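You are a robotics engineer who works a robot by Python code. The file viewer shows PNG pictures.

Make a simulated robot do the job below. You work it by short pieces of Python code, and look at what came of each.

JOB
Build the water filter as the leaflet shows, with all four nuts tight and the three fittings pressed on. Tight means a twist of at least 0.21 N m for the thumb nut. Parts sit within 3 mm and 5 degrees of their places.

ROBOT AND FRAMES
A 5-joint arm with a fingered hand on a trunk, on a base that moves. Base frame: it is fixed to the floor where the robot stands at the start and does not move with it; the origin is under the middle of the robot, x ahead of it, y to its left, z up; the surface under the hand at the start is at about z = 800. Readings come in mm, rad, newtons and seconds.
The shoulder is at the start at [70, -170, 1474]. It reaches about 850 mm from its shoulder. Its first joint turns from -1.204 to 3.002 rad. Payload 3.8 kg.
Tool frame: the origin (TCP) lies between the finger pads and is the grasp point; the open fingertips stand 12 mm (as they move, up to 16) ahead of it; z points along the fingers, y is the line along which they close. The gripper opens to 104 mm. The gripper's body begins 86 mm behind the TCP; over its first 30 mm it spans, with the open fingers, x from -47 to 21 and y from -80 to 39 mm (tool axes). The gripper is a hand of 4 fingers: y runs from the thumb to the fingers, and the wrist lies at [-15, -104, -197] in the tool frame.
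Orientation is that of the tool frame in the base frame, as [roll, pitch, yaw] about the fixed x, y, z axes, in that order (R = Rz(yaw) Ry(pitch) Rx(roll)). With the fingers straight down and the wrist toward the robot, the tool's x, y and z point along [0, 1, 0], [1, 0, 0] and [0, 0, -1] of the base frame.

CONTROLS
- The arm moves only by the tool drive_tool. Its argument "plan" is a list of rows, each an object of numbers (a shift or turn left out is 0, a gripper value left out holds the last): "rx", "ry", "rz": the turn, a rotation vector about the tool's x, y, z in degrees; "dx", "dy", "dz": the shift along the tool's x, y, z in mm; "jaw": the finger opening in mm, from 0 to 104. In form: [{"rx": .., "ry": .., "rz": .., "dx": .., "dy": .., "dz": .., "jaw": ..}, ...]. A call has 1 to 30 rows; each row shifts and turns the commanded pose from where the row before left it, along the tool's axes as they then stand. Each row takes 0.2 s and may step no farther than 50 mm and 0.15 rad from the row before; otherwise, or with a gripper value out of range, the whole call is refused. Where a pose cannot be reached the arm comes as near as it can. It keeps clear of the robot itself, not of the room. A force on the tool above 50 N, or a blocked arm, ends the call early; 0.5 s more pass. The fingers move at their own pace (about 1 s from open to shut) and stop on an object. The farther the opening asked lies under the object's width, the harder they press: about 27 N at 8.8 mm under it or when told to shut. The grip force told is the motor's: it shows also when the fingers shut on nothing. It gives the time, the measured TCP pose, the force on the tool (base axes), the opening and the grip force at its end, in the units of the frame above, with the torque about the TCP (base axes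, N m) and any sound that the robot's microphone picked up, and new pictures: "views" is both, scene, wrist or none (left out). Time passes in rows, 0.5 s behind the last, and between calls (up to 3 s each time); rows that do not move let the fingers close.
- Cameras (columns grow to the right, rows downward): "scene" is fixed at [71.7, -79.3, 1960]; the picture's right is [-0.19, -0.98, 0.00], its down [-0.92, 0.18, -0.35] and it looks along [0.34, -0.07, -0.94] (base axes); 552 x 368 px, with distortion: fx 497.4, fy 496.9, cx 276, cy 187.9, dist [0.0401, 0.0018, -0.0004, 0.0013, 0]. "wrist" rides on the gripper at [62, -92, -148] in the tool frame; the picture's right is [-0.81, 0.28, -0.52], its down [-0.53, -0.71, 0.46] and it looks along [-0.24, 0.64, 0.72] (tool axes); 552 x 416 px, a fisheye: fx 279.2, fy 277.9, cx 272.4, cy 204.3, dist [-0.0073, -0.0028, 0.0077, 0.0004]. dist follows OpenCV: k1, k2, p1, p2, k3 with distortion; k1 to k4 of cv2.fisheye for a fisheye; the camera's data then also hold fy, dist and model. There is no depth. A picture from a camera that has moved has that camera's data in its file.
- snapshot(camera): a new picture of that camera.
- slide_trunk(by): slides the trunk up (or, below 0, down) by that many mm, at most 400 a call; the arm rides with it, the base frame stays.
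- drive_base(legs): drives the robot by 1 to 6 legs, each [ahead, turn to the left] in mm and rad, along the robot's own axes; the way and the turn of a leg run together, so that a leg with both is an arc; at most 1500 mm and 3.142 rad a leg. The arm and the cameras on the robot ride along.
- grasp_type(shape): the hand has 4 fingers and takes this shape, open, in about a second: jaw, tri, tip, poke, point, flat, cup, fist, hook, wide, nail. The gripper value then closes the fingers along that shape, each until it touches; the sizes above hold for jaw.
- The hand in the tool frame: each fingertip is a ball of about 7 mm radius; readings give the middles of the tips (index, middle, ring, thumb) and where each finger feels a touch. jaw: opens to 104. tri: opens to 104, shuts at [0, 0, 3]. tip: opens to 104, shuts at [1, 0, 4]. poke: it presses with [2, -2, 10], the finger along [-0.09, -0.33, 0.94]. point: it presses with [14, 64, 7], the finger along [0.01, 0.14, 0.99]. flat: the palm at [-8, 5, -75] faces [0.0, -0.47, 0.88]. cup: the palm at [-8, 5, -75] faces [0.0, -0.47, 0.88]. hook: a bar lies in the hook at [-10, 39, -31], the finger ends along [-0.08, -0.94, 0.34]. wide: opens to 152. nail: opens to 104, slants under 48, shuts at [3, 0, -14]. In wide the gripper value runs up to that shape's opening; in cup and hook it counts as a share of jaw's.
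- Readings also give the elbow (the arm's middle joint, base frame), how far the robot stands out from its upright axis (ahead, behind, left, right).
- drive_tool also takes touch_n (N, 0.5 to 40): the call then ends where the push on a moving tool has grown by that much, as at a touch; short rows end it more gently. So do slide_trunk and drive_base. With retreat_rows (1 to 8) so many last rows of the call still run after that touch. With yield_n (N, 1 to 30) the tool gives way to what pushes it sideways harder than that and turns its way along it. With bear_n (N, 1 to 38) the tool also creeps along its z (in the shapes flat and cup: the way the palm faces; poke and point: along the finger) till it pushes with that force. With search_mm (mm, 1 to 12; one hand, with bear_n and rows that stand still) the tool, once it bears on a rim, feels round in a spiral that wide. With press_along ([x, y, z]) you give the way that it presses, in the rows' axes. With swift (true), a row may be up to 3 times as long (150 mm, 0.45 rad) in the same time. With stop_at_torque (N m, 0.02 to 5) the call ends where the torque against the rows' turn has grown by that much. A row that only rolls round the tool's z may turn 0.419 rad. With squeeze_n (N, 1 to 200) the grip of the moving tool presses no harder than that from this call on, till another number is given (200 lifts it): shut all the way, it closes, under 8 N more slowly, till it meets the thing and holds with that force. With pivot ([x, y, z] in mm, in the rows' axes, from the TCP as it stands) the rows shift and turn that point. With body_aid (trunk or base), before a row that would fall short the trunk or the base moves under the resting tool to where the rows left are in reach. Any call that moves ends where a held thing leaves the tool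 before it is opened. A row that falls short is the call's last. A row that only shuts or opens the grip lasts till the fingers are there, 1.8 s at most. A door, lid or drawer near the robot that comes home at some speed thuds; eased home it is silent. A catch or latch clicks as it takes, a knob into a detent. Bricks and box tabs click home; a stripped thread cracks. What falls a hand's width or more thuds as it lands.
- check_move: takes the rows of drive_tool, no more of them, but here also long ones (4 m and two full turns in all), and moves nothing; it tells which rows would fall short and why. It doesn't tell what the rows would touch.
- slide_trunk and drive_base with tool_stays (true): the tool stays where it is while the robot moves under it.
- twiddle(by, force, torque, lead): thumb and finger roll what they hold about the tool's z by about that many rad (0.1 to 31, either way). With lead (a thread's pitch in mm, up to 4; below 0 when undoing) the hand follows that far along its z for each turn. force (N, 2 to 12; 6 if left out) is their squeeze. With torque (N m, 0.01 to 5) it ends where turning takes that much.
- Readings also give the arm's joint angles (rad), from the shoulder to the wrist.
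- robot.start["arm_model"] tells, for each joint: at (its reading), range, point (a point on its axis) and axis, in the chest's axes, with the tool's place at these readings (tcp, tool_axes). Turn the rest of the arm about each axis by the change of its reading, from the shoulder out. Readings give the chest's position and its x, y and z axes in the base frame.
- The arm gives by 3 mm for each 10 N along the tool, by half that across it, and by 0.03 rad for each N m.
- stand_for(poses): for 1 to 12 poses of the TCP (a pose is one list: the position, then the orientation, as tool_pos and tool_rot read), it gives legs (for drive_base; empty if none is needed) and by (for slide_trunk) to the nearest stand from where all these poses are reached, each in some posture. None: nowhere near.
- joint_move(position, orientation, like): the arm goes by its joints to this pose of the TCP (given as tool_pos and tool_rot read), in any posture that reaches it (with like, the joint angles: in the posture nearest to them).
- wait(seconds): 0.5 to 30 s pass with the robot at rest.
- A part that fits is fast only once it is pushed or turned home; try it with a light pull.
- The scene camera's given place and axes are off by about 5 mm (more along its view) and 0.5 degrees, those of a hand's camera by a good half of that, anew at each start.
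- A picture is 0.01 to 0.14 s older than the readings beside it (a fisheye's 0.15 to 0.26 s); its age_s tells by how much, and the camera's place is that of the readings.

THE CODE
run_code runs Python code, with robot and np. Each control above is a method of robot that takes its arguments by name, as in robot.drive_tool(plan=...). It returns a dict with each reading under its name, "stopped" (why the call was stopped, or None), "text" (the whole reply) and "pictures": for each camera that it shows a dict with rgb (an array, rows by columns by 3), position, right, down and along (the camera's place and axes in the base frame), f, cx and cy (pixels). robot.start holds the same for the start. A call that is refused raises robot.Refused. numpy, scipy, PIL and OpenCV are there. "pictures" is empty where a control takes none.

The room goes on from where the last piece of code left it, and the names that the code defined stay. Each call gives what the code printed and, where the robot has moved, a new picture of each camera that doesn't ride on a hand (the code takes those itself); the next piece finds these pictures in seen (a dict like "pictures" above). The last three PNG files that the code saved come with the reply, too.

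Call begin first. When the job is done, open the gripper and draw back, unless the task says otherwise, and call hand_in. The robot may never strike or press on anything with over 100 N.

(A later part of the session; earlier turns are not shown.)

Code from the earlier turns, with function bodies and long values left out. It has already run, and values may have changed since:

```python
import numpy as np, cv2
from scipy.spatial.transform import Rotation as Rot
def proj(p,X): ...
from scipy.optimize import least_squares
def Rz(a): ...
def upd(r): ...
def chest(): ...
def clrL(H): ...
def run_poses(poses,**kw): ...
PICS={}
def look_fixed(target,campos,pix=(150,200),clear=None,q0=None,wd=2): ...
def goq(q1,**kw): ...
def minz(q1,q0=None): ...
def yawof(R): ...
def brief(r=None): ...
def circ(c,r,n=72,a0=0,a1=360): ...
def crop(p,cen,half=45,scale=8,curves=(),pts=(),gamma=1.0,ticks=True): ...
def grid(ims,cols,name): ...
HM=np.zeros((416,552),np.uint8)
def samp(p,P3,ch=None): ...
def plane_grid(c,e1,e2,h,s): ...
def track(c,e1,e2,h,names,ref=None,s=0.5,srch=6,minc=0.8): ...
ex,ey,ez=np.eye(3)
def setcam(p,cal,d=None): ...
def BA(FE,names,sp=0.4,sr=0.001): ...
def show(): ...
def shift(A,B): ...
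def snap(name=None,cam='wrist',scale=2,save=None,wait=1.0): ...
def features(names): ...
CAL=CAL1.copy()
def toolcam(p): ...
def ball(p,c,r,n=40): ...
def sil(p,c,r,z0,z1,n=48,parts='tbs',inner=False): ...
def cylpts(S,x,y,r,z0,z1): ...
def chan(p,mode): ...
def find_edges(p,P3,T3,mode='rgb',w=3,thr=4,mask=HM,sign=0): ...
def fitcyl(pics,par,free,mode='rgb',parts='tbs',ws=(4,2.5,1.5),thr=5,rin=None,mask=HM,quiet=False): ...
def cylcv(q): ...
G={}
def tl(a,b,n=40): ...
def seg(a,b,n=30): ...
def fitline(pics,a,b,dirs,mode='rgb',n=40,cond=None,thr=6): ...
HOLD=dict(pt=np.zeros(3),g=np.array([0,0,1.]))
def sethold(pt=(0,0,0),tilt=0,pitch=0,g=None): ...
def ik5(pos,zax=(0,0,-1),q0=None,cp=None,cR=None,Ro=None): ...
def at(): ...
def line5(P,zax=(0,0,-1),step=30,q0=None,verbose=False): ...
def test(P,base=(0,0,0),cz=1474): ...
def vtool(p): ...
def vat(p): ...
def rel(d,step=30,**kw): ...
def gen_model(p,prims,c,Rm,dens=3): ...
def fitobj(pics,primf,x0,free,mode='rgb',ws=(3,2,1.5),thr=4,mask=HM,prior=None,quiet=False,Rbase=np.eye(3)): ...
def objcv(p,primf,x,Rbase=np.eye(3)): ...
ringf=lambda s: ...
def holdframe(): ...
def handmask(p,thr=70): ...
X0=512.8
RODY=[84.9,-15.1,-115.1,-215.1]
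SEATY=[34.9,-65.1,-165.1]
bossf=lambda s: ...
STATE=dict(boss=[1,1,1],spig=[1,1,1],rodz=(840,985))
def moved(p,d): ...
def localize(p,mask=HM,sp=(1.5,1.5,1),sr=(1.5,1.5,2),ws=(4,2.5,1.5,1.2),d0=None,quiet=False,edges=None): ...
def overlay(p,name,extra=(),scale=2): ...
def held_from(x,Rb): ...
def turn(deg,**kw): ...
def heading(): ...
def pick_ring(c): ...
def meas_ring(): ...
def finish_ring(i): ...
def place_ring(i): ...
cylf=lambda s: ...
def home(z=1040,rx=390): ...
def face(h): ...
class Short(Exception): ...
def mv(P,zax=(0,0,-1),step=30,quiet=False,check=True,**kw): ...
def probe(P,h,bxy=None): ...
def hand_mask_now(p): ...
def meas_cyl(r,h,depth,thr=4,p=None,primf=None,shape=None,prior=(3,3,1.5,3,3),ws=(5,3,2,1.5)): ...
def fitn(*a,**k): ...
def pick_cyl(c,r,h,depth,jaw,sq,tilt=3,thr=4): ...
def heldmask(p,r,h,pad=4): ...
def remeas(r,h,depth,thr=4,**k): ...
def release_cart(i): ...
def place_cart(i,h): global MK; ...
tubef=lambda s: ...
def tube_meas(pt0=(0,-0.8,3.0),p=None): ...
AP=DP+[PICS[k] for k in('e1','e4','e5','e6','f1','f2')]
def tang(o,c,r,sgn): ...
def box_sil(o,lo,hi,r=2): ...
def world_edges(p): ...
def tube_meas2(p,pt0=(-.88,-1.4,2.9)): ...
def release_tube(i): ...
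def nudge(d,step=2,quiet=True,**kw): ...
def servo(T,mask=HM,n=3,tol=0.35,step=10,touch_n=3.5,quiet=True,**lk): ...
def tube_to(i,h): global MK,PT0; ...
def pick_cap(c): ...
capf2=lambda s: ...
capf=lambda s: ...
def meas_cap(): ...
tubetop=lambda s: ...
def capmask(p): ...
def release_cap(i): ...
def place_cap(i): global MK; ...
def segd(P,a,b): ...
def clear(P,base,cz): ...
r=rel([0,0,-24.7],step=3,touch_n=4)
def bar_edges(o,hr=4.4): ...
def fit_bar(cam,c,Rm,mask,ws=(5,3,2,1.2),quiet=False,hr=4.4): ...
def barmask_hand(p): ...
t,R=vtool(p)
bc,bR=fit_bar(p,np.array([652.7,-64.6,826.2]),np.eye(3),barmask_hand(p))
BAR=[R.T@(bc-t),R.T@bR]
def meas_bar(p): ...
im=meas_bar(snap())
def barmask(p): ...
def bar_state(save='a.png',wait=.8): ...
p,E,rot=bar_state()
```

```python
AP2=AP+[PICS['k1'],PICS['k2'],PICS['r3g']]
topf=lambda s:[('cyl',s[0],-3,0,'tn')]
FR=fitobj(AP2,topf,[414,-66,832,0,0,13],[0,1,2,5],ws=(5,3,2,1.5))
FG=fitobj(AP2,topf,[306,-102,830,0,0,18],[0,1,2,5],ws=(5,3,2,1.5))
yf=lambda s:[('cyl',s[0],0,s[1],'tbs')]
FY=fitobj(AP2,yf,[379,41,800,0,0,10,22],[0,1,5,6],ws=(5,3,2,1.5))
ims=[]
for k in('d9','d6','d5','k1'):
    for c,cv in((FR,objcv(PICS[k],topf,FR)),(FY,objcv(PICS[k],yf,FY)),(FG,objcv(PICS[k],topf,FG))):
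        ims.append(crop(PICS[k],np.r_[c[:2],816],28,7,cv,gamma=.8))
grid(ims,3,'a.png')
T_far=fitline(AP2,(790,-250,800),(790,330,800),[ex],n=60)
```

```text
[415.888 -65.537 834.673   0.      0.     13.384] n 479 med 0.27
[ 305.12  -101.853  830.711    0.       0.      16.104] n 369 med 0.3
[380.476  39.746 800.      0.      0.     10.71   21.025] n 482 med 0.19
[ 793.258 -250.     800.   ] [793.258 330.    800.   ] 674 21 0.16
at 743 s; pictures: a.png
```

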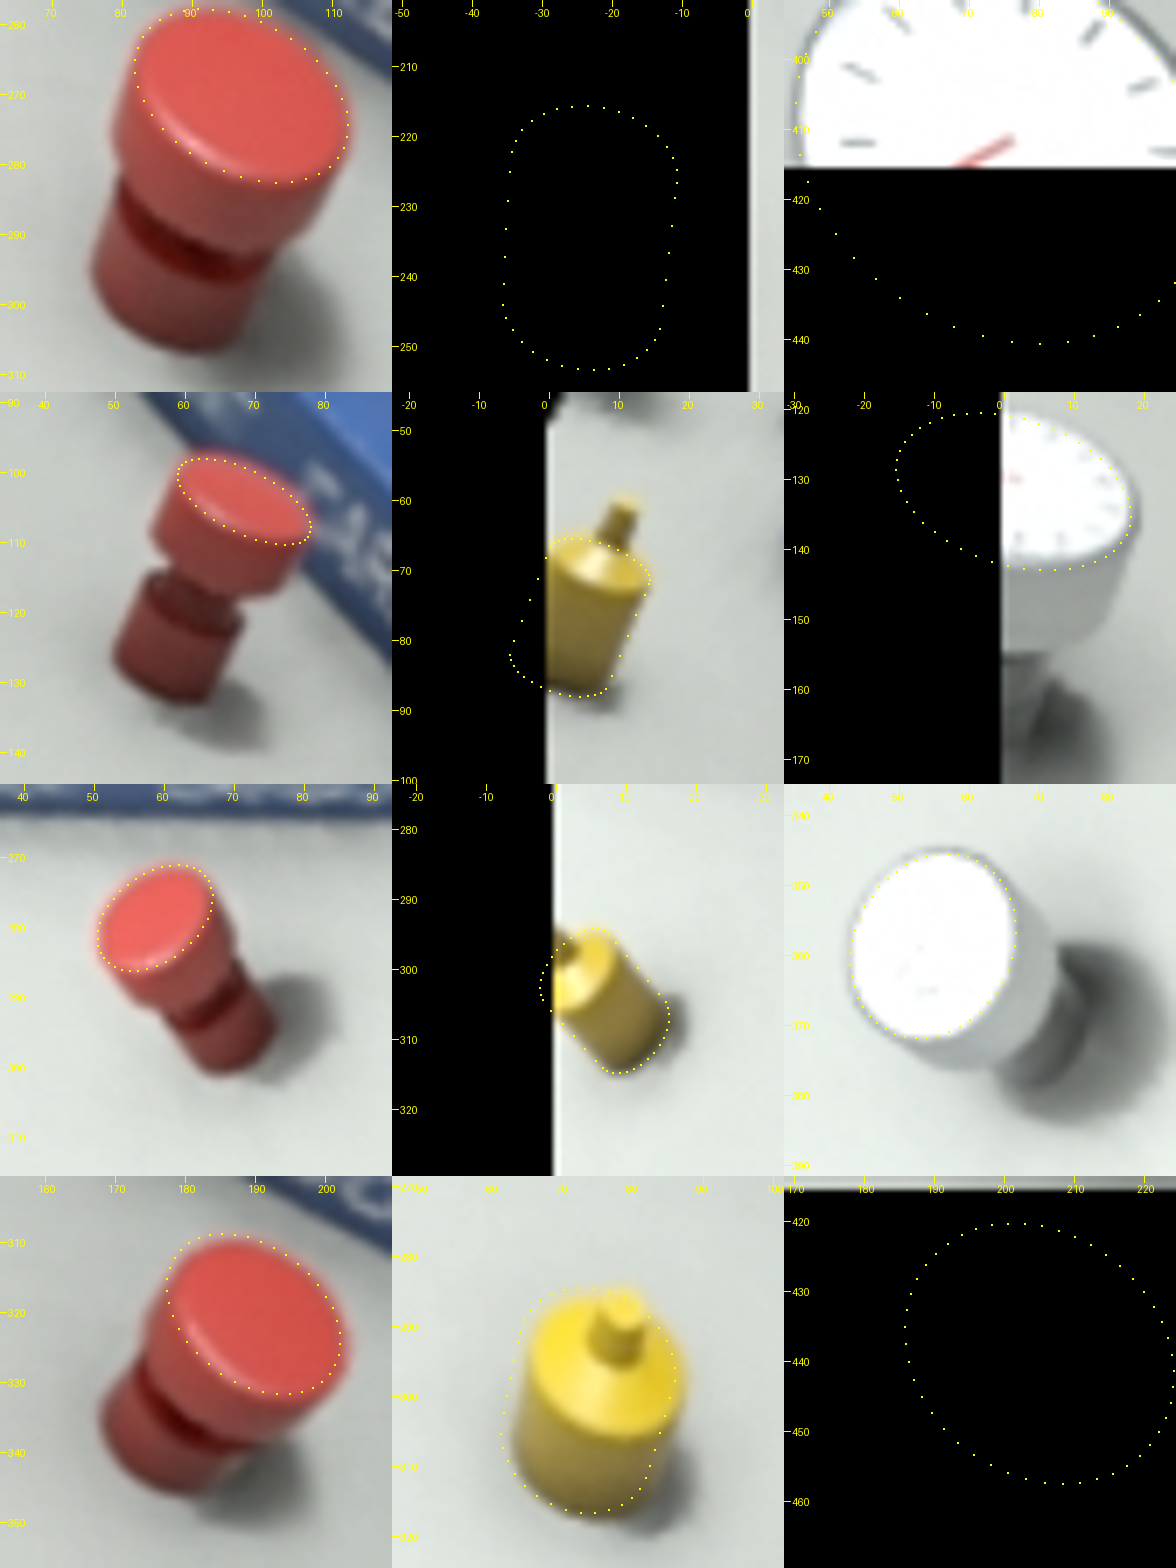

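```python
CAPXY=[(513.5,35.6),(512.8,-65.3),(513.4,-166.1)]
LM=dict(red=True,yel=True,gauge=True,nuts=[1,1,1,1],caps=True)
def groups(p):
    o=p['position'];Gd={}
    def cy(c,r,z0,z1,parts):
        S=sil(p,c,r,z0,z1,int(max(16,r*3)),parts)
        if not len(S):return np.zeros((0,3)),np.zeros((0,3))
        return cylpts(S,c[0],c[1],r,z0,z1),np.where(((S[:,1]==0)|(S[:,1]==1))[:,None],np.c_[-np.sin(S[:,0]),np.cos(S[:,0]),0*S[:,0]],ez)
    for i,y in enumerate(RODY):
        if np.hypot(o[0]-X0,o[1]-y)>15:Gd['rod%d'%i]=cy((X0,y),3.83,*STATE['rodz'],'s')
    n_,f_=box_sil((o[0],o[2]),472.8,552.6);Gd['front']=seg((n_[0],-232,n_[1]),(n_[0],102,n_[1]),70)
    r_,l_=box_sil((o[1],o[2]),-240.1,109.9)
    Gd['right']=seg((478,r_[0],r_[1]),(498,r_[0],r_[1]),8);Gd['left']=seg((478,l_[0],l_[1]),(498,l_[0],l_[1]),8)
    if LM['caps']:
        for i,c in enumerate(CAPXY):Gd['cap%d'%i]=cy(c,27.9,949.5,962,'bs')
    for i,y in enumerate(SEATY):Gd['ring%d'%i]=cy((X0,y),29.5,830.6,836,'b')
    if LM['red']:Gd['red']=cy(FR[:2],13.6,824,834.7,'t')
    if LM['yel']:Gd['yel']=cy(FY[:2],10.7,800,821,'tbs')
    for i in range(4):
        if LM['nuts'][i]:Gd['nut%d'%i]=cy(G['nut%d'%(i+1)][:2],14.3,813.5,826.2,'tbs')
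    Gd['tfar']=seg(*T_far,50)
    return Gd
def world_edges(p):
    Gd=groups(p);return np.concatenate([v[0] for v in Gd.values()]),np.concatenate([v[1] for v in Gd.values()])
def diag(p,mask):
    s=''
    for k,(P3,T3) in groups(p).items():
        if not len(P3):continue
        e,n,okk=find_edges(p,P3,T3,'rgb',1.5,4,mask);r=((e-proj(p,P3))*n).sum(1)[okk]
        if okk.sum()>2:s+='%s:%d %.2f/%.2f  '%(k,okk.sum(),np.median(r),np.median(abs(r)))
    print(s)
def barmask(p):
    tc=toolcam(p);m=hand_mask_now(p)
    P3=np.array([[x,y,z] for x in(-26,26) for y in np.linspace(-170,170,35) for z in(1,-13)],float);uv=proj(tc,BAR[0]+P3@BAR[1].T).reshape(2,35,2,2)
    for j in range(34):cv2.fillConvexPoly(m,cv2.convexHull(uv[:,j:j+2].reshape(-1,2).round().astype(np.int32)),1)
    return m
for k in('k1','k2','last'):
    q=localize(setcam(PICS[k],CAL),sr=(3,3,3));diag(q,HM)
p,E,rot=bar_state();diag(p,barmask(p))
```

```text
loc d [-0.215  0.64   1.274  0.148  2.402  3.278] n 688 inl 583 med 0.19 | held at [380.616 -70.335 957.257] tilt [31.019  0.156]
rod0:65 0.17/0.17  rod1:64 0.02/0.07  rod2:50 -0.02/0.21  front:50 -0.32/0.32  right:5 -0.03/0.06  left:8 -0.28/0.40  cap0:41 -0.13/0.25  cap1:33 -0.18/0.37  ring0:41 0.09/0.14  ring1:41 0.16/0.18  ring2:10 0.15/0.15  red:21 0.21/0.28  yel:42 -0.26/0.47  nut0:48 0.05/0.17  nut1:48 -0.05/0.26  nut2:48 -0.01/0.16  nut3:48 0.09/0.19  tfar:29 0.22/0.25  
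loc d [0.466 0.597 1.037 0.444 2.688 2.078] n 806 inl 718 med 0.15 | held at [ 380.67  -171.587  956.62 ] tilt [35.856  8.752]
rod0:66 0.17/0.18  rod1:63 0.01/0.07  rod2:65 -0.00/0.09  rod3:28 0.03/0.10  front:64 -0.33/0.33  left:8 -0.36/0.36  cap0:37 -0.05/0.26  cap1:38 0.02/0.18  cap2:40 0.05/0.23  ring0:42 0.03/0.08  ring1:41 0.15/0.15  ring2:42 0.05/0.10  red:21 0.09/0.13  yel:31 -0.33/0.37  nut0:48 0.07/0.15  nut1:48 0.01/0.17  nut2:48 0.00/0.13  nut3:48 0.02/0.09  tfar:25 0.34/0.36  
loc d [-1.116  0.983 -1.259 -1.754  0.568  0.366] n 494 inl 398 med 0.17 | held at [ 514.346   35.101 1023.48 ] tilt [ 3.878 -1.067]
rod0:63 -0.04/0.12  rod1:19 0.24/0.33  rod2:45 -0.21/0.35  rod3:32 -0.08/0.18  front:59 0.09/0.39  left:8 0.06/0.08  cap0:37 0.03/0.14  cap1:19 0.01/0.40  cap2:41 0.04/0.29  ring0:37 -0.00/0.09  ring1:32 0.12/0.15  ring2:32 -0.04/0.09  red:5 0.13/0.13  yel:42 -0.08/0.15  tfar:27 0.06/0.28  
bar d [ 0.001  0.004  0.012  0.001 -0.002  0.002] n 169 inl 149 med 0.09
bar in tool [-0.361 -1.426 -2.864] world rot [-0.583  0.46   0.001]
loc d [-1.113  0.697 -0.365 -0.111 -2.903 -0.594] n 601 inl 530 med 0.16 | held at [ 512.438  -64.644 1018.564] tilt [-0.011  0.111]
hole bottoms - rod tops
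 [[-0.487 -0.048 19.393]
 [-0.543 -0.042 20.426]
 [-0.599 -0.037 21.458]
 [-0.655 -0.032 22.49 ]] rot [-0.589  0.294 -0.034]
rod0:46 0.03/0.12  rod1:45 -0.07/0.36  rod2:7 -0.18/0.18  rod3:11 -0.51/0.51  front:31 0.19/0.35  right:8 0.12/0.13  left:8 -0.02/0.04  cap0:32 0.15/0.17  cap1:23 -0.08/0.26  cap2:12 0.46/0.46  ring0:34 0.10/0.15  ring1:36 -0.07/0.14  red:22 -0.12/0.16  yel:39 -0.07/0.27  nut0:48 0.11/0.12  nut1:47 0.07/0.14  nut2:47 0.06/0.17  nut3:48 0.08/0.14  tfar:38 -0.00/0.08
at 744 s; pictures: scene, a.png
```

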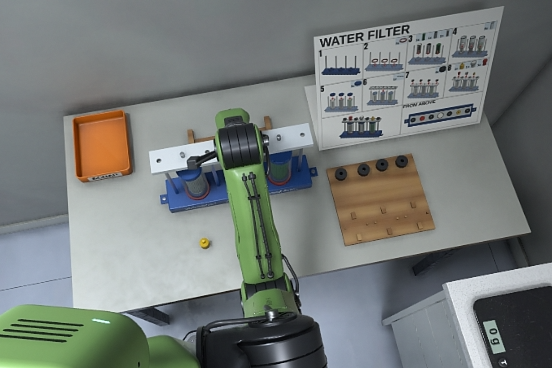

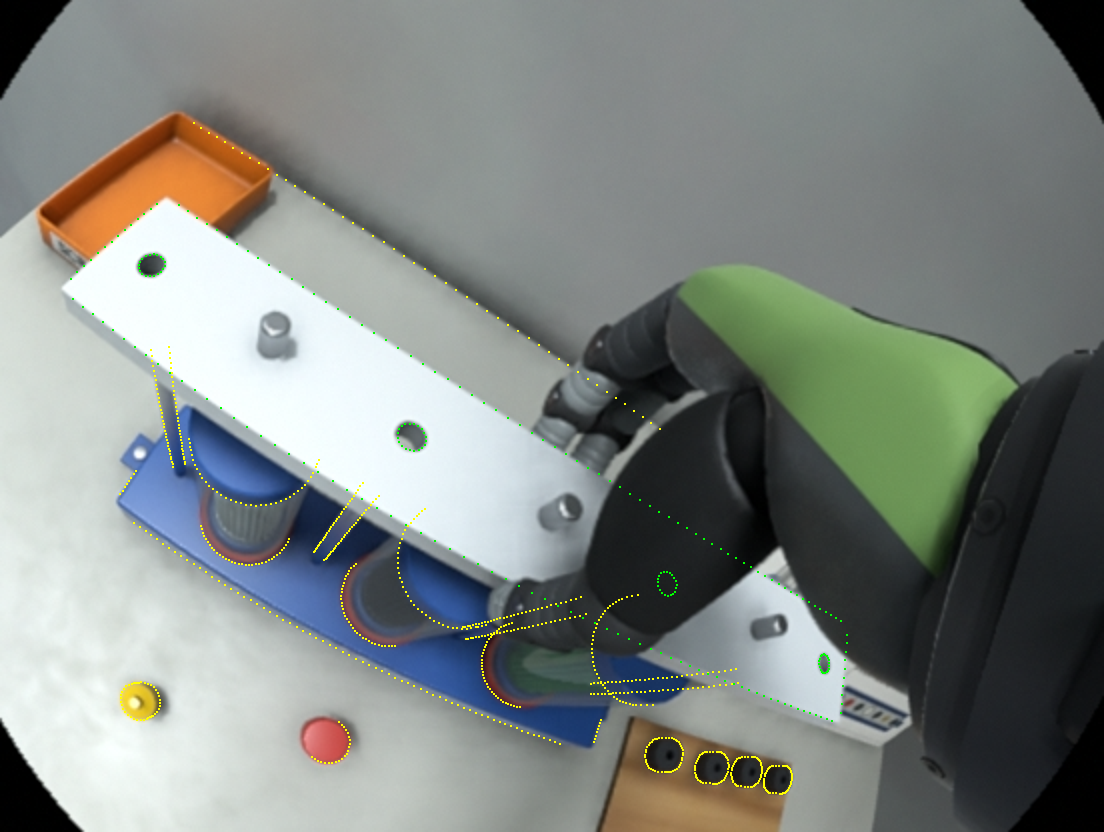

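```python
nudge([.5,0,-16],step=2,touch_n=3.5,quiet=False)
p,E,rot=bar_state();diag(p,barmask(p))
```

```text
t 746.3 pos [513.7, -64.7, 1006.1] z [-0.045  0.002 -0.999] yaw -0.1 F [0.5, 0.6, -2.8] M [0.06, -0.01, 0.0] op 41.5 gf 20.1 q [ 0.248  0.002  2.023 -1.67   0.007] cz 1370.1 
   | touch: [[8.4, 23.2, 3.8], [-9.2, 24.2, 4.3], -, [1.9, -25.7, 3.0]]
bar d [-0.009 -0.003  0.008  0.032 -0.     0.002] n 170 inl 150 med 0.09
bar in tool [-0.37  -1.43  -2.856] world rot [-0.619  0.461 -0.02 ]
loc d [-1.239  0.149  0.979  0.813 -2.178 -0.088] n 591 inl 507 med 0.18 | held at [ 512.71   -64.342 1002.26 ] tilt [-0.021  0.125]
hole bottoms - rod tops
 [[-0.252  0.236  3.128]
 [-0.291  0.248  4.129]
 [-0.33   0.261  5.13 ]
 [-0.369  0.273  6.132]] rot [-0.573  0.337 -0.025]
rod0:37 -0.05/0.11  rod1:38 0.22/0.31  rod3:13 -0.10/0.31  front:54 0.25/0.37  right:8 0.22/0.23  left:8 -0.01/0.06  cap0:28 0.08/0.15  cap1:19 -0.14/0.18  cap2:17 0.43/0.46  ring0:33 -0.01/0.12  ring1:36 -0.02/0.17  red:22 -0.09/0.14  yel:37 -0.19/0.26  nut0:48 0.12/0.12  nut1:47 0.10/0.16  nut2:48 0.01/0.15  nut3:48 0.06/0.16  tfar:38 -0.01/0.11
at 747 s; pictures: scene, a.png
```

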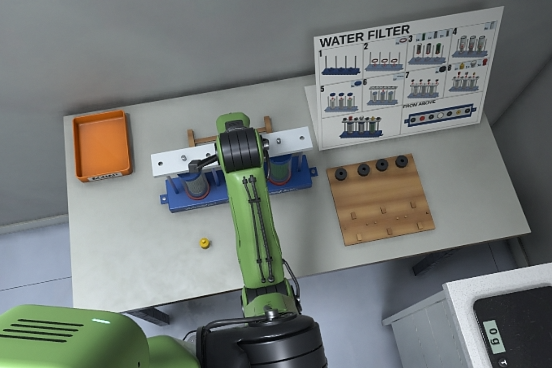

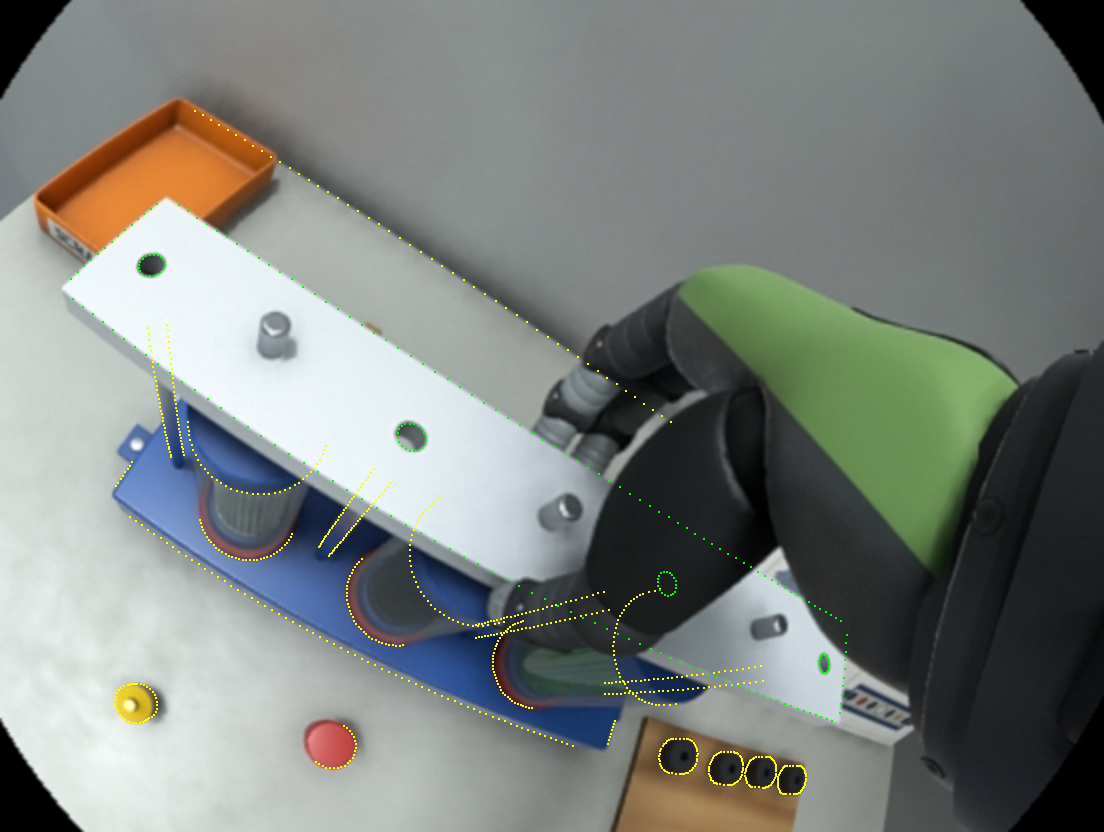

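```python
r=nudge([.2,-.1,-12],step=1,touch_n=4,quiet=False)
p,E,rot=bar_state();brief()
if not r['stopped']:
    r=nudge([0,0,-24],step=1.2,touch_n=4,quiet=False)
    p,E,rot=bar_state();brief()
```

```text
t 749.9 pos [515.2, -64.7, 995.6] z [-0.045  0.001 -0.999] yaw -0.1 F [-0.1, 0.3, -2.3] M [-0.02, 0.0, -0.04] op 41.6 gf 20.0 q [ 0.23   0.003  2.    -1.628  0.009] cz 1370.1 
   | touch: [[9.9, 24.7, 4.0], [-9.6, 23.5, 3.6], -, [-0.3, -26.7, 3.1]]
bar d [-0.241 -0.034 -0.113  0.2   -0.343 -0.37 ] n 169 inl 150 med 0.07
bar in tool [-0.611 -1.463 -2.969] world rot [-0.95   0.648  0.295]
loc d [ 0.162 -0.159 -0.699  0.688 -2.134  0.129] n 574 inl 494 med 0.19 | held at [513.267 -64.865 991.019] tilt [-0.012  0.114]
hole bottoms - rod tops
 [[-0.632 -0.617 -8.879]
 [-0.094 -0.592 -7.291]
 [ 0.444 -0.567 -5.702]
 [ 0.983 -0.542 -4.114]] rot [-0.911  0.526  0.302]
t 750.7 pos [515.2, -64.9, 995.6] z [-0.045  0.001 -0.999] yaw -0.1 F [-0.1, -1.1, -2.4] M [-0.02, -0.01, 0.01] op 41.6 gf 20.0 q [ 0.23   0.003  2.    -1.628  0.009] cz 1370.1 
   | mean force: [-0.35, 0.2, -2.05]
   | touch: [[8.6, 24.5, 4.1], [-9.0, 24.0, 4.0], -, [-0.2, -25.5, 3.7]]
t 755.0 pos [515.6, -64.4, 972.2] z [-0.042  0.003 -0.999] yaw -0.2 F [-1.7, 0.1, 1.3] M [0.03, -0.07, 0.02] op 41.6 gf 20.3 q [ 0.197  0.002  1.955 -1.548  0.007] cz 1369.8 
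   | touch: [[8.7, 24.1, 3.7], [-9.5, 24.8, 4.4], -, [0.7, -26.0, 3.2]]
bar d [ 0.654  0.039 -0.005 -0.506  0.751  0.322] n 166 inl 132 med 0.1
bar in tool [ 0.043 -1.424 -2.974] world rot [-0.105 -0.362  0.062]
loc d [-1.446  0.387  0.409 -0.964 -1.069 -0.972] n 527 inl 460 med 0.18 | held at [513.73  -64.068 968.571] tilt [0.43  0.132]
hole bottoms - rod tops
 [[  0.814   1.02  -29.371]
 [  0.825   1.025 -29.086]
 [  0.836   1.029 -28.801]
 [  0.846   1.034 -28.515]] rot [-0.161 -0.423  0.006]
t 755.8 pos [515.6, -64.4, 972.0] z [-0.037  0.004 -0.999] yaw -0.2 F [0.3, -0.1, 2.3] M [0.06, -0.08, -0.02] op 41.8 gf 19.8 q [ 0.194  0.002  1.957 -1.543  0.007] cz 1369.7 
   | mean force: [-0.37, -0.16, 1.69]
   | touch: [[8.4, 23.8, 4.5], [-8.8, 24.1, 4.1], -, [1.0, -25.5, 1.6]]
at 756 s; pictures: scene, a.png
```

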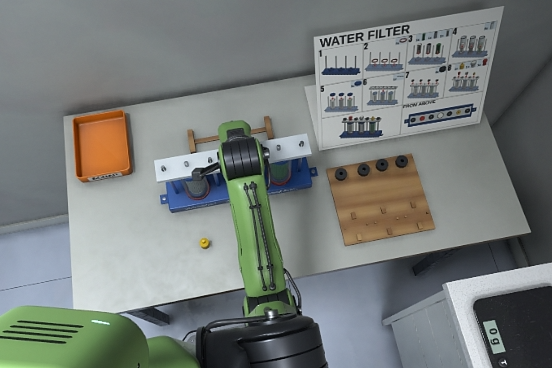

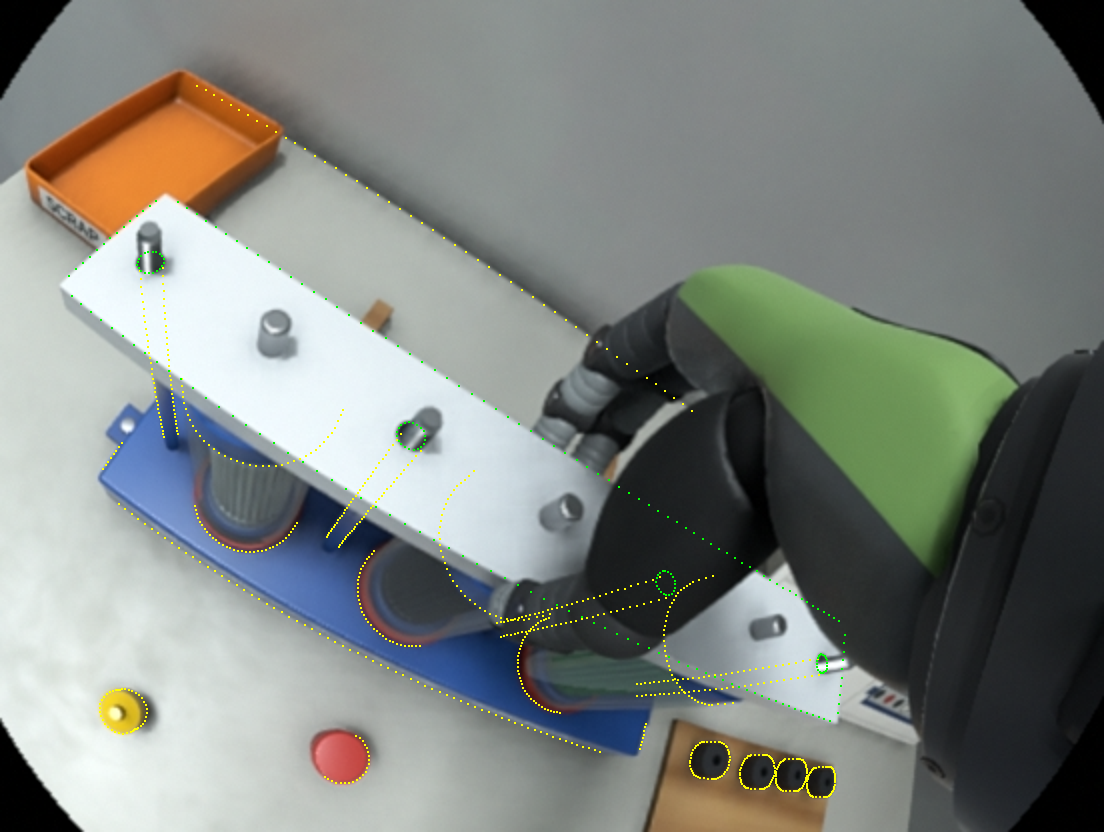

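```python
upd(robot.drive_tool(plan=[dict(jaw=66)]))
rel([0,0,30],step=6,touch_n=4,quiet=True);rel([0,0,30],step=15,quiet=True)
sethold()
mv((440,-65,1030),quiet=True)
upd(robot.slide_trunk(by=103));mv((430,-80,1040),quiet=True)
BARW=[np.array([X0,-65.1,974.6]),np.eye(3)]
def wbar_mask(p,m):
    m=m.copy();P3=np.array([[x,y,z] for x in(-26,26) for y in np.linspace(-170,170,35) for z in(1,-13)],float);uv=proj(p,BARW[0]+P3@BARW[1].T).reshape(2,35,2,2)
    for j in range(34):cv2.fillConvexPoly(m,cv2.convexHull(uv[:,j:j+2].reshape(-1,2).round().astype(np.int32)),1)
    return m
ps_=[]
for P_,z_ in[((430,-80,1040),(0,0,-1)),((400,-170,1000),(0.5,0.1,-.85)),((400,-260,1010),(0.3,0.1,-.9))]:
    mv(P_,zax=z_,quiet=True);p=snap();p=localize(p,wbar_mask(p,HM),sr=(3,3,3));ps_.append(p)
    c,Rm=fit_bar(p,BARW[0],BARW[1],HM);print(c,np.degrees(Rot.from_matrix(Rm).as_rotvec()))
for y in RODY: fitobj(ps_,lambda s:[('cyl',3.7,-12,-2,'s')],[X0,y,992,0,0,0],[0,1],ws=(2,1.5))
for y in SEATY: fitobj(ps_,lambda s:[('cyl',4.2,-11,0,'ts')],[X0,y,987.3,0,0,0],[0,1,2],ws=(2,1.5))
overlay(ps_[1],'a.png',[BARW[0]+bar_edges(None)[0]],scale=3)
```

```text
loc d [-0.714  0.163  0.023  0.657 -1.125  0.317] n 598 inl 566 med 0.14 | held at [ 430.005  -79.765 1040.269] tilt [0.112 0.118]
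bar d [ 0.931  0.757  0.159  0.204 -0.596  0.244] n 156 inl 140 med 0.07
[513.731 -64.343 974.759] [ 0.204 -0.596  0.244]
loc d [ 0.431 -0.32   0.615  0.666  1.248  3.13 ] n 764 inl 679 med 0.16 | held at [ 398.69  -170.741  999.506] tilt [28.288  5.733]
bar d [ 0.175  0.843  0.734 -0.047 -0.468  0.075] n 195 inl 176 med 0.07
[512.975 -64.257 975.334] [-0.047 -0.468  0.075]
loc d [-0.592  0.655  0.532  0.118  3.214 -0.789] n 425 inl 404 med 0.16 | held at [ 401.73  -258.818 1010.105] tilt [18.152  6.02 ]
bar d [ 0.841  0.954  0.128 -0.009 -0.468  0.153] n 172 inl 146 med 0.09
[513.641 -64.146 974.728] [-0.009 -0.468  0.153]
[512.857  85.102 992.      0.      0.      0.   ] n 8 med 0.13
[512.453 -15.153 992.      0.      0.      0.   ] n 12 med 0.08
[ 513.174 -114.896  992.       0.       0.       0.   ] n 10 med 0.15
[ 501.829 -213.652  992.       0.       0.       0.   ] n 4 med 0.08
[514.407  35.923 986.175   0.      0.      0.   ] n 24 med 0.14
[513.579 -64.29  986.948   0.      0.      0.   ] n 36 med 0.15
[ 514.614 -164.281  986.086    0.       0.       0.   ] n 24 med 0.19
at 773 s; pictures: scene, a.png
```

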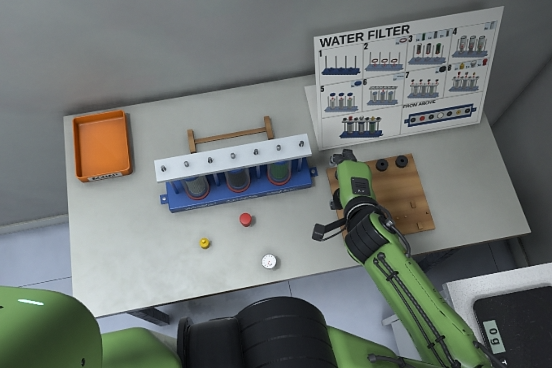

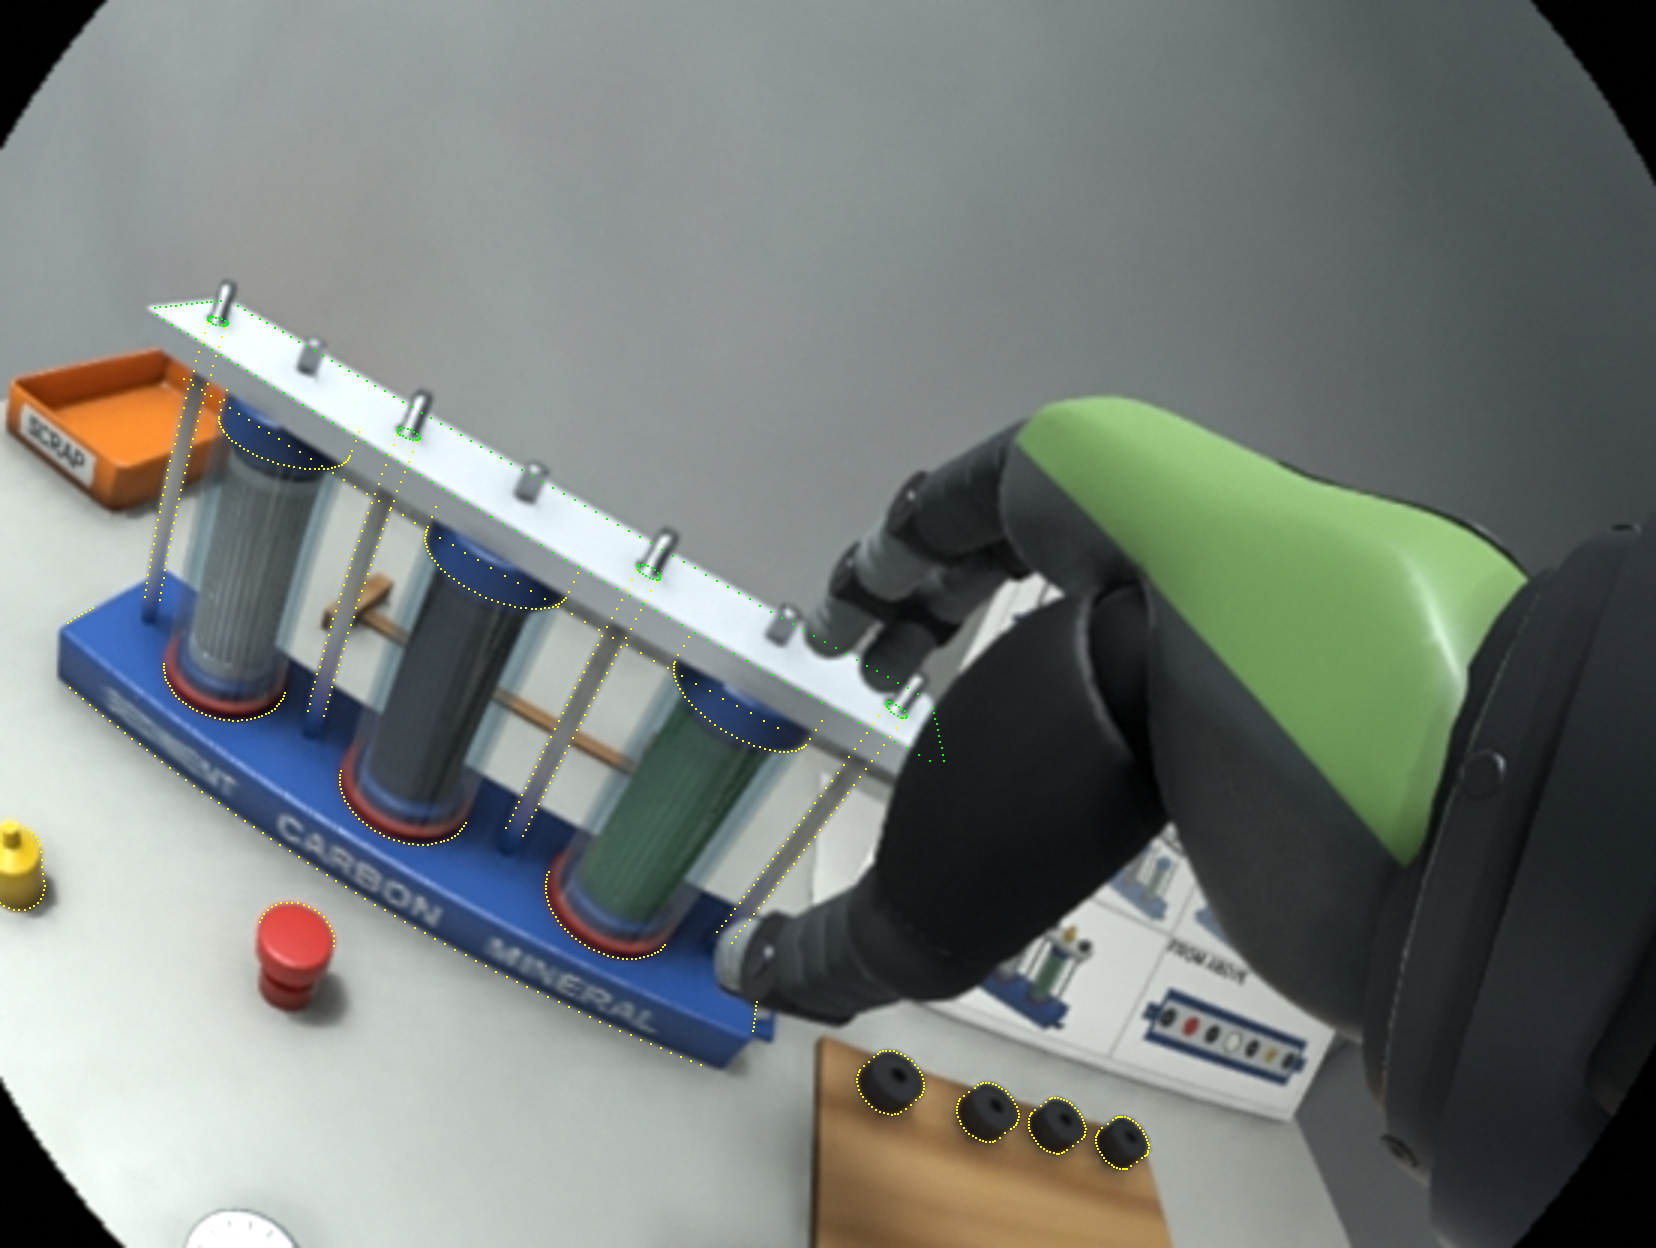

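```python
BARW[0]=np.array([513.5,-64.3,974.8]);BARW[1]=Rz(np.radians(.15))
mv((420,-290,930),quiet=True)
r=upd(robot.grasp_type(shape='tip'));print(r['fingertips'])
r=upd(robot.drive_tool(plan=[dict(jaw=42)]));print(r['fingertips'],r['opening'])
upd(robot.slide_trunk(by=-30))
sethold((0.5,0,3.7))
c=G['nut1']
mv((c[0],c[1],880),quiet=True);mv((c[0],c[1],845),step=12,touch_n=4)
nutf=lambda s:[('cyl',14.3,-6.35,6.35,'tnbs'),('hole',4.0,5,6.35,'tf')]
p=snap('n1');x,n,med=fitn([p],nutf,[c[0],c[1],819.85,0,0,0],[0,1],ws=(4,3,2,1.5),mask=hand_mask_now(p));print(vat(p))
crop(p,(260,255),70,7,objcv(p,nutf,x),gamma=.7).save('a.png')
```

```text
[[0.8, 55.0, 3.5], [-8.7, -4.2, -42.4], [-25.4, -7.0, -55.8], [0.1, -59.3, 0.6]]
[[0.9, 27.5, 3.5], [-8.4, -3.9, -47.7], [-25.0, -7.1, -55.4], [0.2, -28.6, 3.3]] 43.0
t 782.7 pos [488.2, -315.8, 848.6] z [-0.001  0.002 -1.   ] yaw -37.3 F [0.0, 0.1, 0.7] M [0.01, 0.0, 0.03] op 43.0 gf 0.2 q [ 0.091  0.41   1.222 -0.806  0.724] cz 1445.1 
[ 487.578 -315.1    819.85     0.       0.       0.   ] n 64 med 0.19
[ 488.156 -316.014  843.319]
at 784 s; pictures: scene, a.png
```

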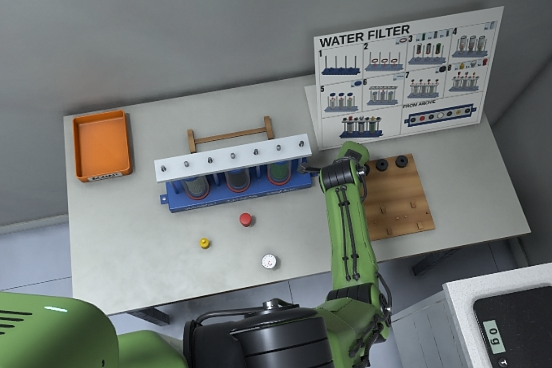

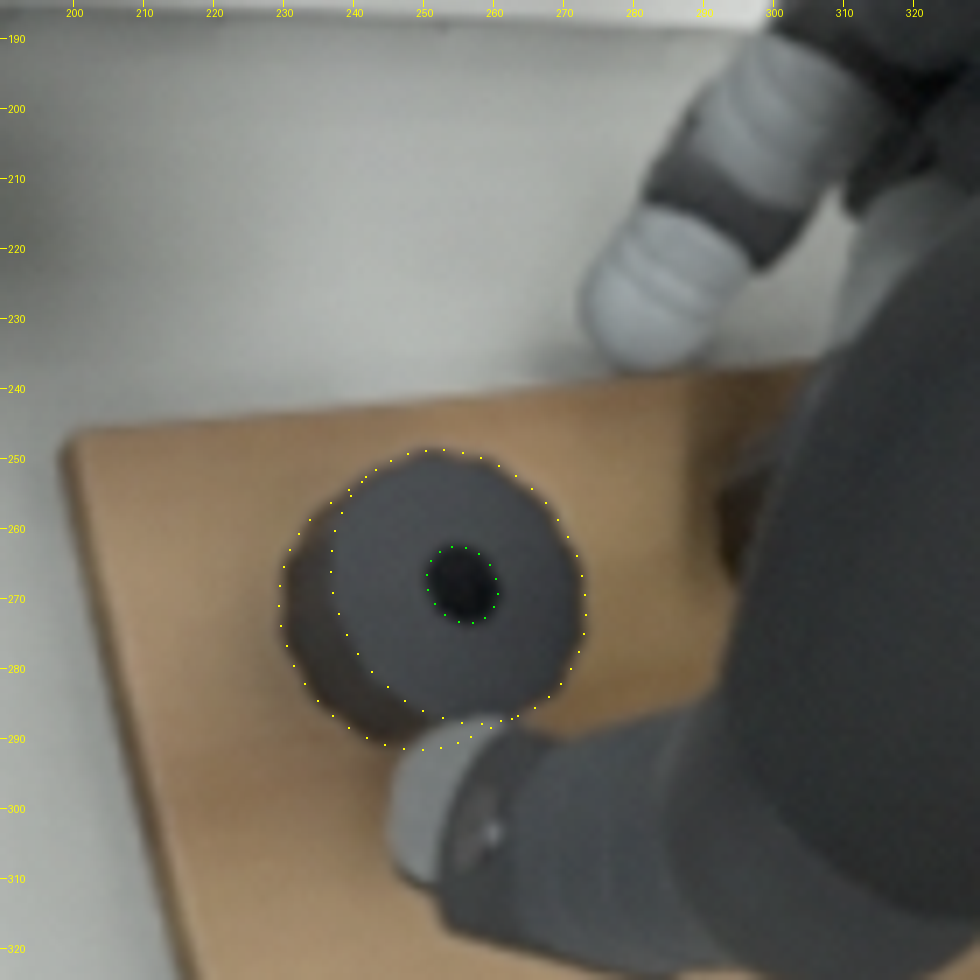

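```python
def small_mask(p):
    m=HM.copy();m[150:335,200:335]=0;tc=toolcam(p)
    cv2.fillPoly(m,[np.array([(335,200),(308,232),(297,255),(291,283),(291,335),(335,335)])],1)
    for t in p['tips'][[0,3]]:
        for s in np.linspace(0,1,8):
            c=t+s*np.array([-3,12 if t[1]>0 else -8,-45]);cv2.fillPoly(m,[proj(tc,ball(tc,c,7.3+(3 if t[1]>0 else 5)*s)).round().astype(np.int32)],1)
    return m
def center_on(primf,c,zc,zgrip,n=3,tol=.4,thr=4):
    for i in range(n+1):
        p=snap('last',wait=.7);x,nn,med=fitn([p],primf,[c[0],c[1],zc,0,0,0],[0,1,2],ws=(4,3,2,1.5),mask=small_mask(p),prior=[4,4,.7],thr=thr);v=vat(p)
        e=np.r_[x[:2]-v[:2],x[2]-zc+zgrip-v[2]];print('err',e)
        assert nn>25 and med<.4 and np.linalg.norm(e)<5
        if (np.linalg.norm(e[:2])<tol and abs(e[2])<.8) or i==n:break
        nudge(e,touch_n=4)
    return p,x
v=vat(p);rel([x[0]-v[0],x[1]-v[1],833-v[2]],step=5,quiet=True)
r=rel([0,0,-12.5],step=3,touch_n=4);assert not r['stopped']
p,x=center_on(nutf,c,819.85,820.5)
im0=crop(p,(265,258),45,7,objcv(p,nutf,x),gamma=.7)
upd(robot.drive_tool(plan=[dict(jaw=0)],squeeze_n=7));upd(robot.wait(seconds=.7));brief()
rel([0,0,16],step=4,quiet=True);rel([0,0,50],step=15,quiet=True)
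def meas_small(primf,pt0,prior=(1.5,1.5,.8,4,4),thr=4,p=None):
    p=p or snap();tc=toolcam(p);sethold(pt0);Rb=holdframe()
    x,n,med=fitn([tc],primf,np.r_[pt0,0,0,0],range(5),mask=small_mask(p),Rbase=Rb,ws=(4,3,2,1.5,1),prior=list(prior),thr=thr)
    held_from(x,Rb);return crop(tc,(265,258),45,7,objcv(tc,primf,x,Rb),gamma=.7)
mv((400,-200,900),quiet=True)
im=meas_small(nutf,(0.5,-.5,4.3));grid([im0,im],2,'a.png');brief()
```

```text
t 785.9 pos [485.1, -316.2, 825.7] z [ 0.005 -0.001 -1.   ] yaw -35.0 F [0.9, -0.5, -0.3] M [-0.01, 0.04, -0.01] op 43.0 gf 0.1 q [ 0.112  0.391  1.11  -0.693  0.677] cz 1445.1 
[ 486.677 -315.189  820.662    0.       0.       0.   ] n 71 med 0.23
err [-0.439  0.934  0.727]
[ 486.514 -315.855  820.95     0.       0.       0.   ] n 71 med 0.22
err [-0.543 -0.224 -0.661]
[ 487.256 -315.347  820.797    0.       0.       0.   ] n 74 med 0.2
err [ 0.386 -0.11  -0.378]
[ 486.542 -315.4    820.296    0.       0.       0.   ] n 74 med 0.21
err [0.368 0.187 0.763]
t 792.4 pos [485.0, -315.3, 824.4] z [ 0.007  0.    -1.   ] yaw -35.1 F [-0.1, -1.2, 0.2] M [0.01, -0.03, 0.0] op 25.1 gf 7.0 q [ 0.11   0.391  1.112 -0.693  0.679] cz 1445.1 
   | mean force: [0.07, -0.07, 0.28]
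   | touch: [[0.7, 14.6, 3.9], -, -, [0.4, -14.7, 2.5]]
[ 1.146 -0.273  4.059 -1.412  0.25   0.   ] n 53 med 0.22
{'pt': array([ 1.146, -0.273,  4.059]), 'g': array([-0.025, -0.004,  1.   ])}
t 798.0 pos [401.4, -199.9, 904.1] z [-0.007 -0.002 -1.   ] yaw -21.4 F [-0.2, 0.1, 0.2] M [0.04, -0.01, 0.02] op 25.1 gf 7.2 q [-0.264  0.339  1.864 -1.025  0.562] cz 1443.6 
   | mean force: [-0.04, -0.22, -0.02]
   | touch: [[1.1, 13.8, 4.1], -, -, [1.0, -13.6, 3.1]]
at 798 s; pictures: scene, a.png
```

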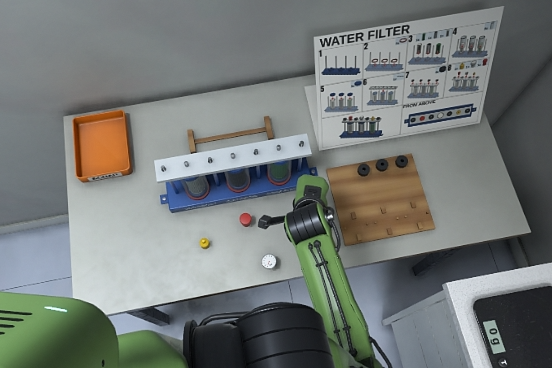

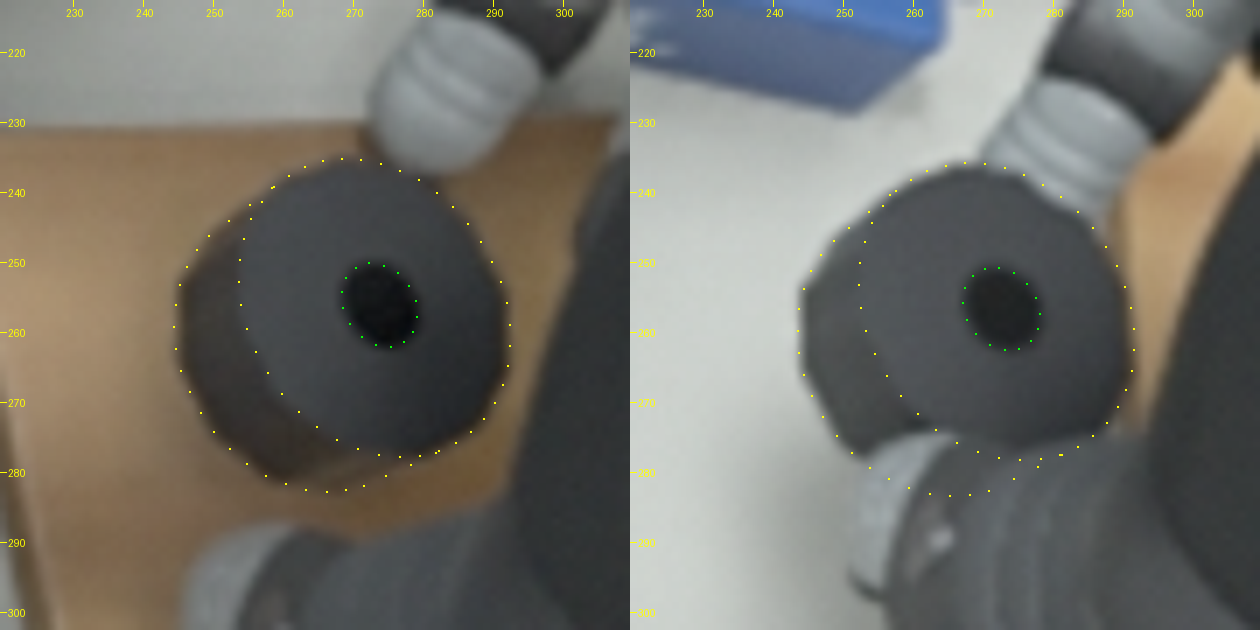

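```python
_groups=groups
LM['nuts'][0]=0;LM['rodtop']=[1,1,1,1];LM['barw']=True
def world_edges(p):
    Gd=_groups(p);P3=np.concatenate([v[0] for v in Gd.values()]);T3=np.concatenate([v[1] for v in Gd.values()])
    # drop what the bar hides
    o=p['position'];keep=np.ones(len(P3),bool)
    for z in(963,969,975):
        t=(z-o[2])/(P3[:,2]-o[2]);Q=o+t[:,None]*(P3-o)
        keep&=~((t>0)&(t<=1.001)&(abs(Q[:,0]-BARW[0][0])<26.5)&(abs(Q[:,1]-BARW[0][1])<169.5))
    out=[(P3[keep],T3[keep])]
    for i,y in enumerate(RODY):
        if LM['rodtop'][i] and np.hypot(o[0]-X0,o[1]-y)>15:
            S=sil(p,(X0,y),3.75,977,989,16,'s');S=np.r_[S,S+[0,.16]];out.append((cylpts(S,X0,y,3.75,977,988),np.tile(ez,(len(S),1))))
    if LM['barw']:
        for a,b,n in[((25,-164,0),(25,164,0),60),((-25,-164,0),(-25,164,0),60),((-22,168.2,0),(22,168.2,0),14),((-22,-168.2,0),(22,-168.2,0),10)]:
            P_,T_=seg(a,b,n);out.append((BARW[0]+P_@BARW[1].T,T_@BARW[1].T))
    return np.concatenate([a for a,b in out]),np.concatenate([b for a,b in out])
def nutmask(p,r=17):
    m=hand_mask_now(p);tc=toolcam(p);cv2.fillPoly(m,[proj(tc,ball(tc,HOLD['pt'],r)).round().astype(np.int32)],1);return m
sethold(HOLD['pt'],g=(-.01,0,1))
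upd(robot.slide_trunk(by=30))
mv(home(1030),quiet=True);face(-5)
y=RODY[2]
mv((X0,y,1030),quiet=True)
p=snap();MK=nutmask(p,19)
LK=dict(sr=(3,3,3))
p=servo((X0,y,1009),MK,n=3,step=4,tol=.4,**LK);overlay(p,'a.png');brief()
crop(p,(250,255),50,8,[circ((X0,y,992),3,16),circ((X0,y,974.8),4.4,16)]).save('b.png')
```

```text
heading -5.1 [0.4, 89.9, 1472.6] None
loc d [-0.371  0.33  -0.471 -0.72  -0.175  0.169] n 597 inl 522 med 0.18 | held at [ 511.958 -116.373 1031.118] tilt [0.011 0.079]
loc d [-0.793  0.342  0.213 -0.169 -0.388  0.641] n 619 inl 556 med 0.19 | held at [ 512.654 -115.797 1008.331] tilt [-0.036 -0.098]
loc d [-0.193  1.107  0.111 -0.304 -0.613  0.546] n 615 inl 543 med 0.18 | held at [ 512.683 -116.04  1009.372] tilt [-0.023 -0.099]
loc d [ 0.021  0.796  0.138 -0.934 -1.073  1.257] n 617 inl 556 med 0.19 | held at [ 512.972 -115.139 1009.127] tilt [-0.017 -0.046]
t 810.5 pos [513.6, -117.1, 1013.2] z [-0.     0.011 -1.   ] yaw -6.6 F [0.1, -0.3, -0.5] M [-0.03, 0.02, 0.01] op 26.3 gf 6.9 q [ 0.145  0.01   1.778 -1.279  0.035] cz 1472.1 
   | mean force: [-0.12, -0.16, -0.31]
   | touch: [[1.0, 14.0, 4.3], -, -, [0.2, -15.0, 2.6]]
at 811 s; pictures: scene, a.png, b.png
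```

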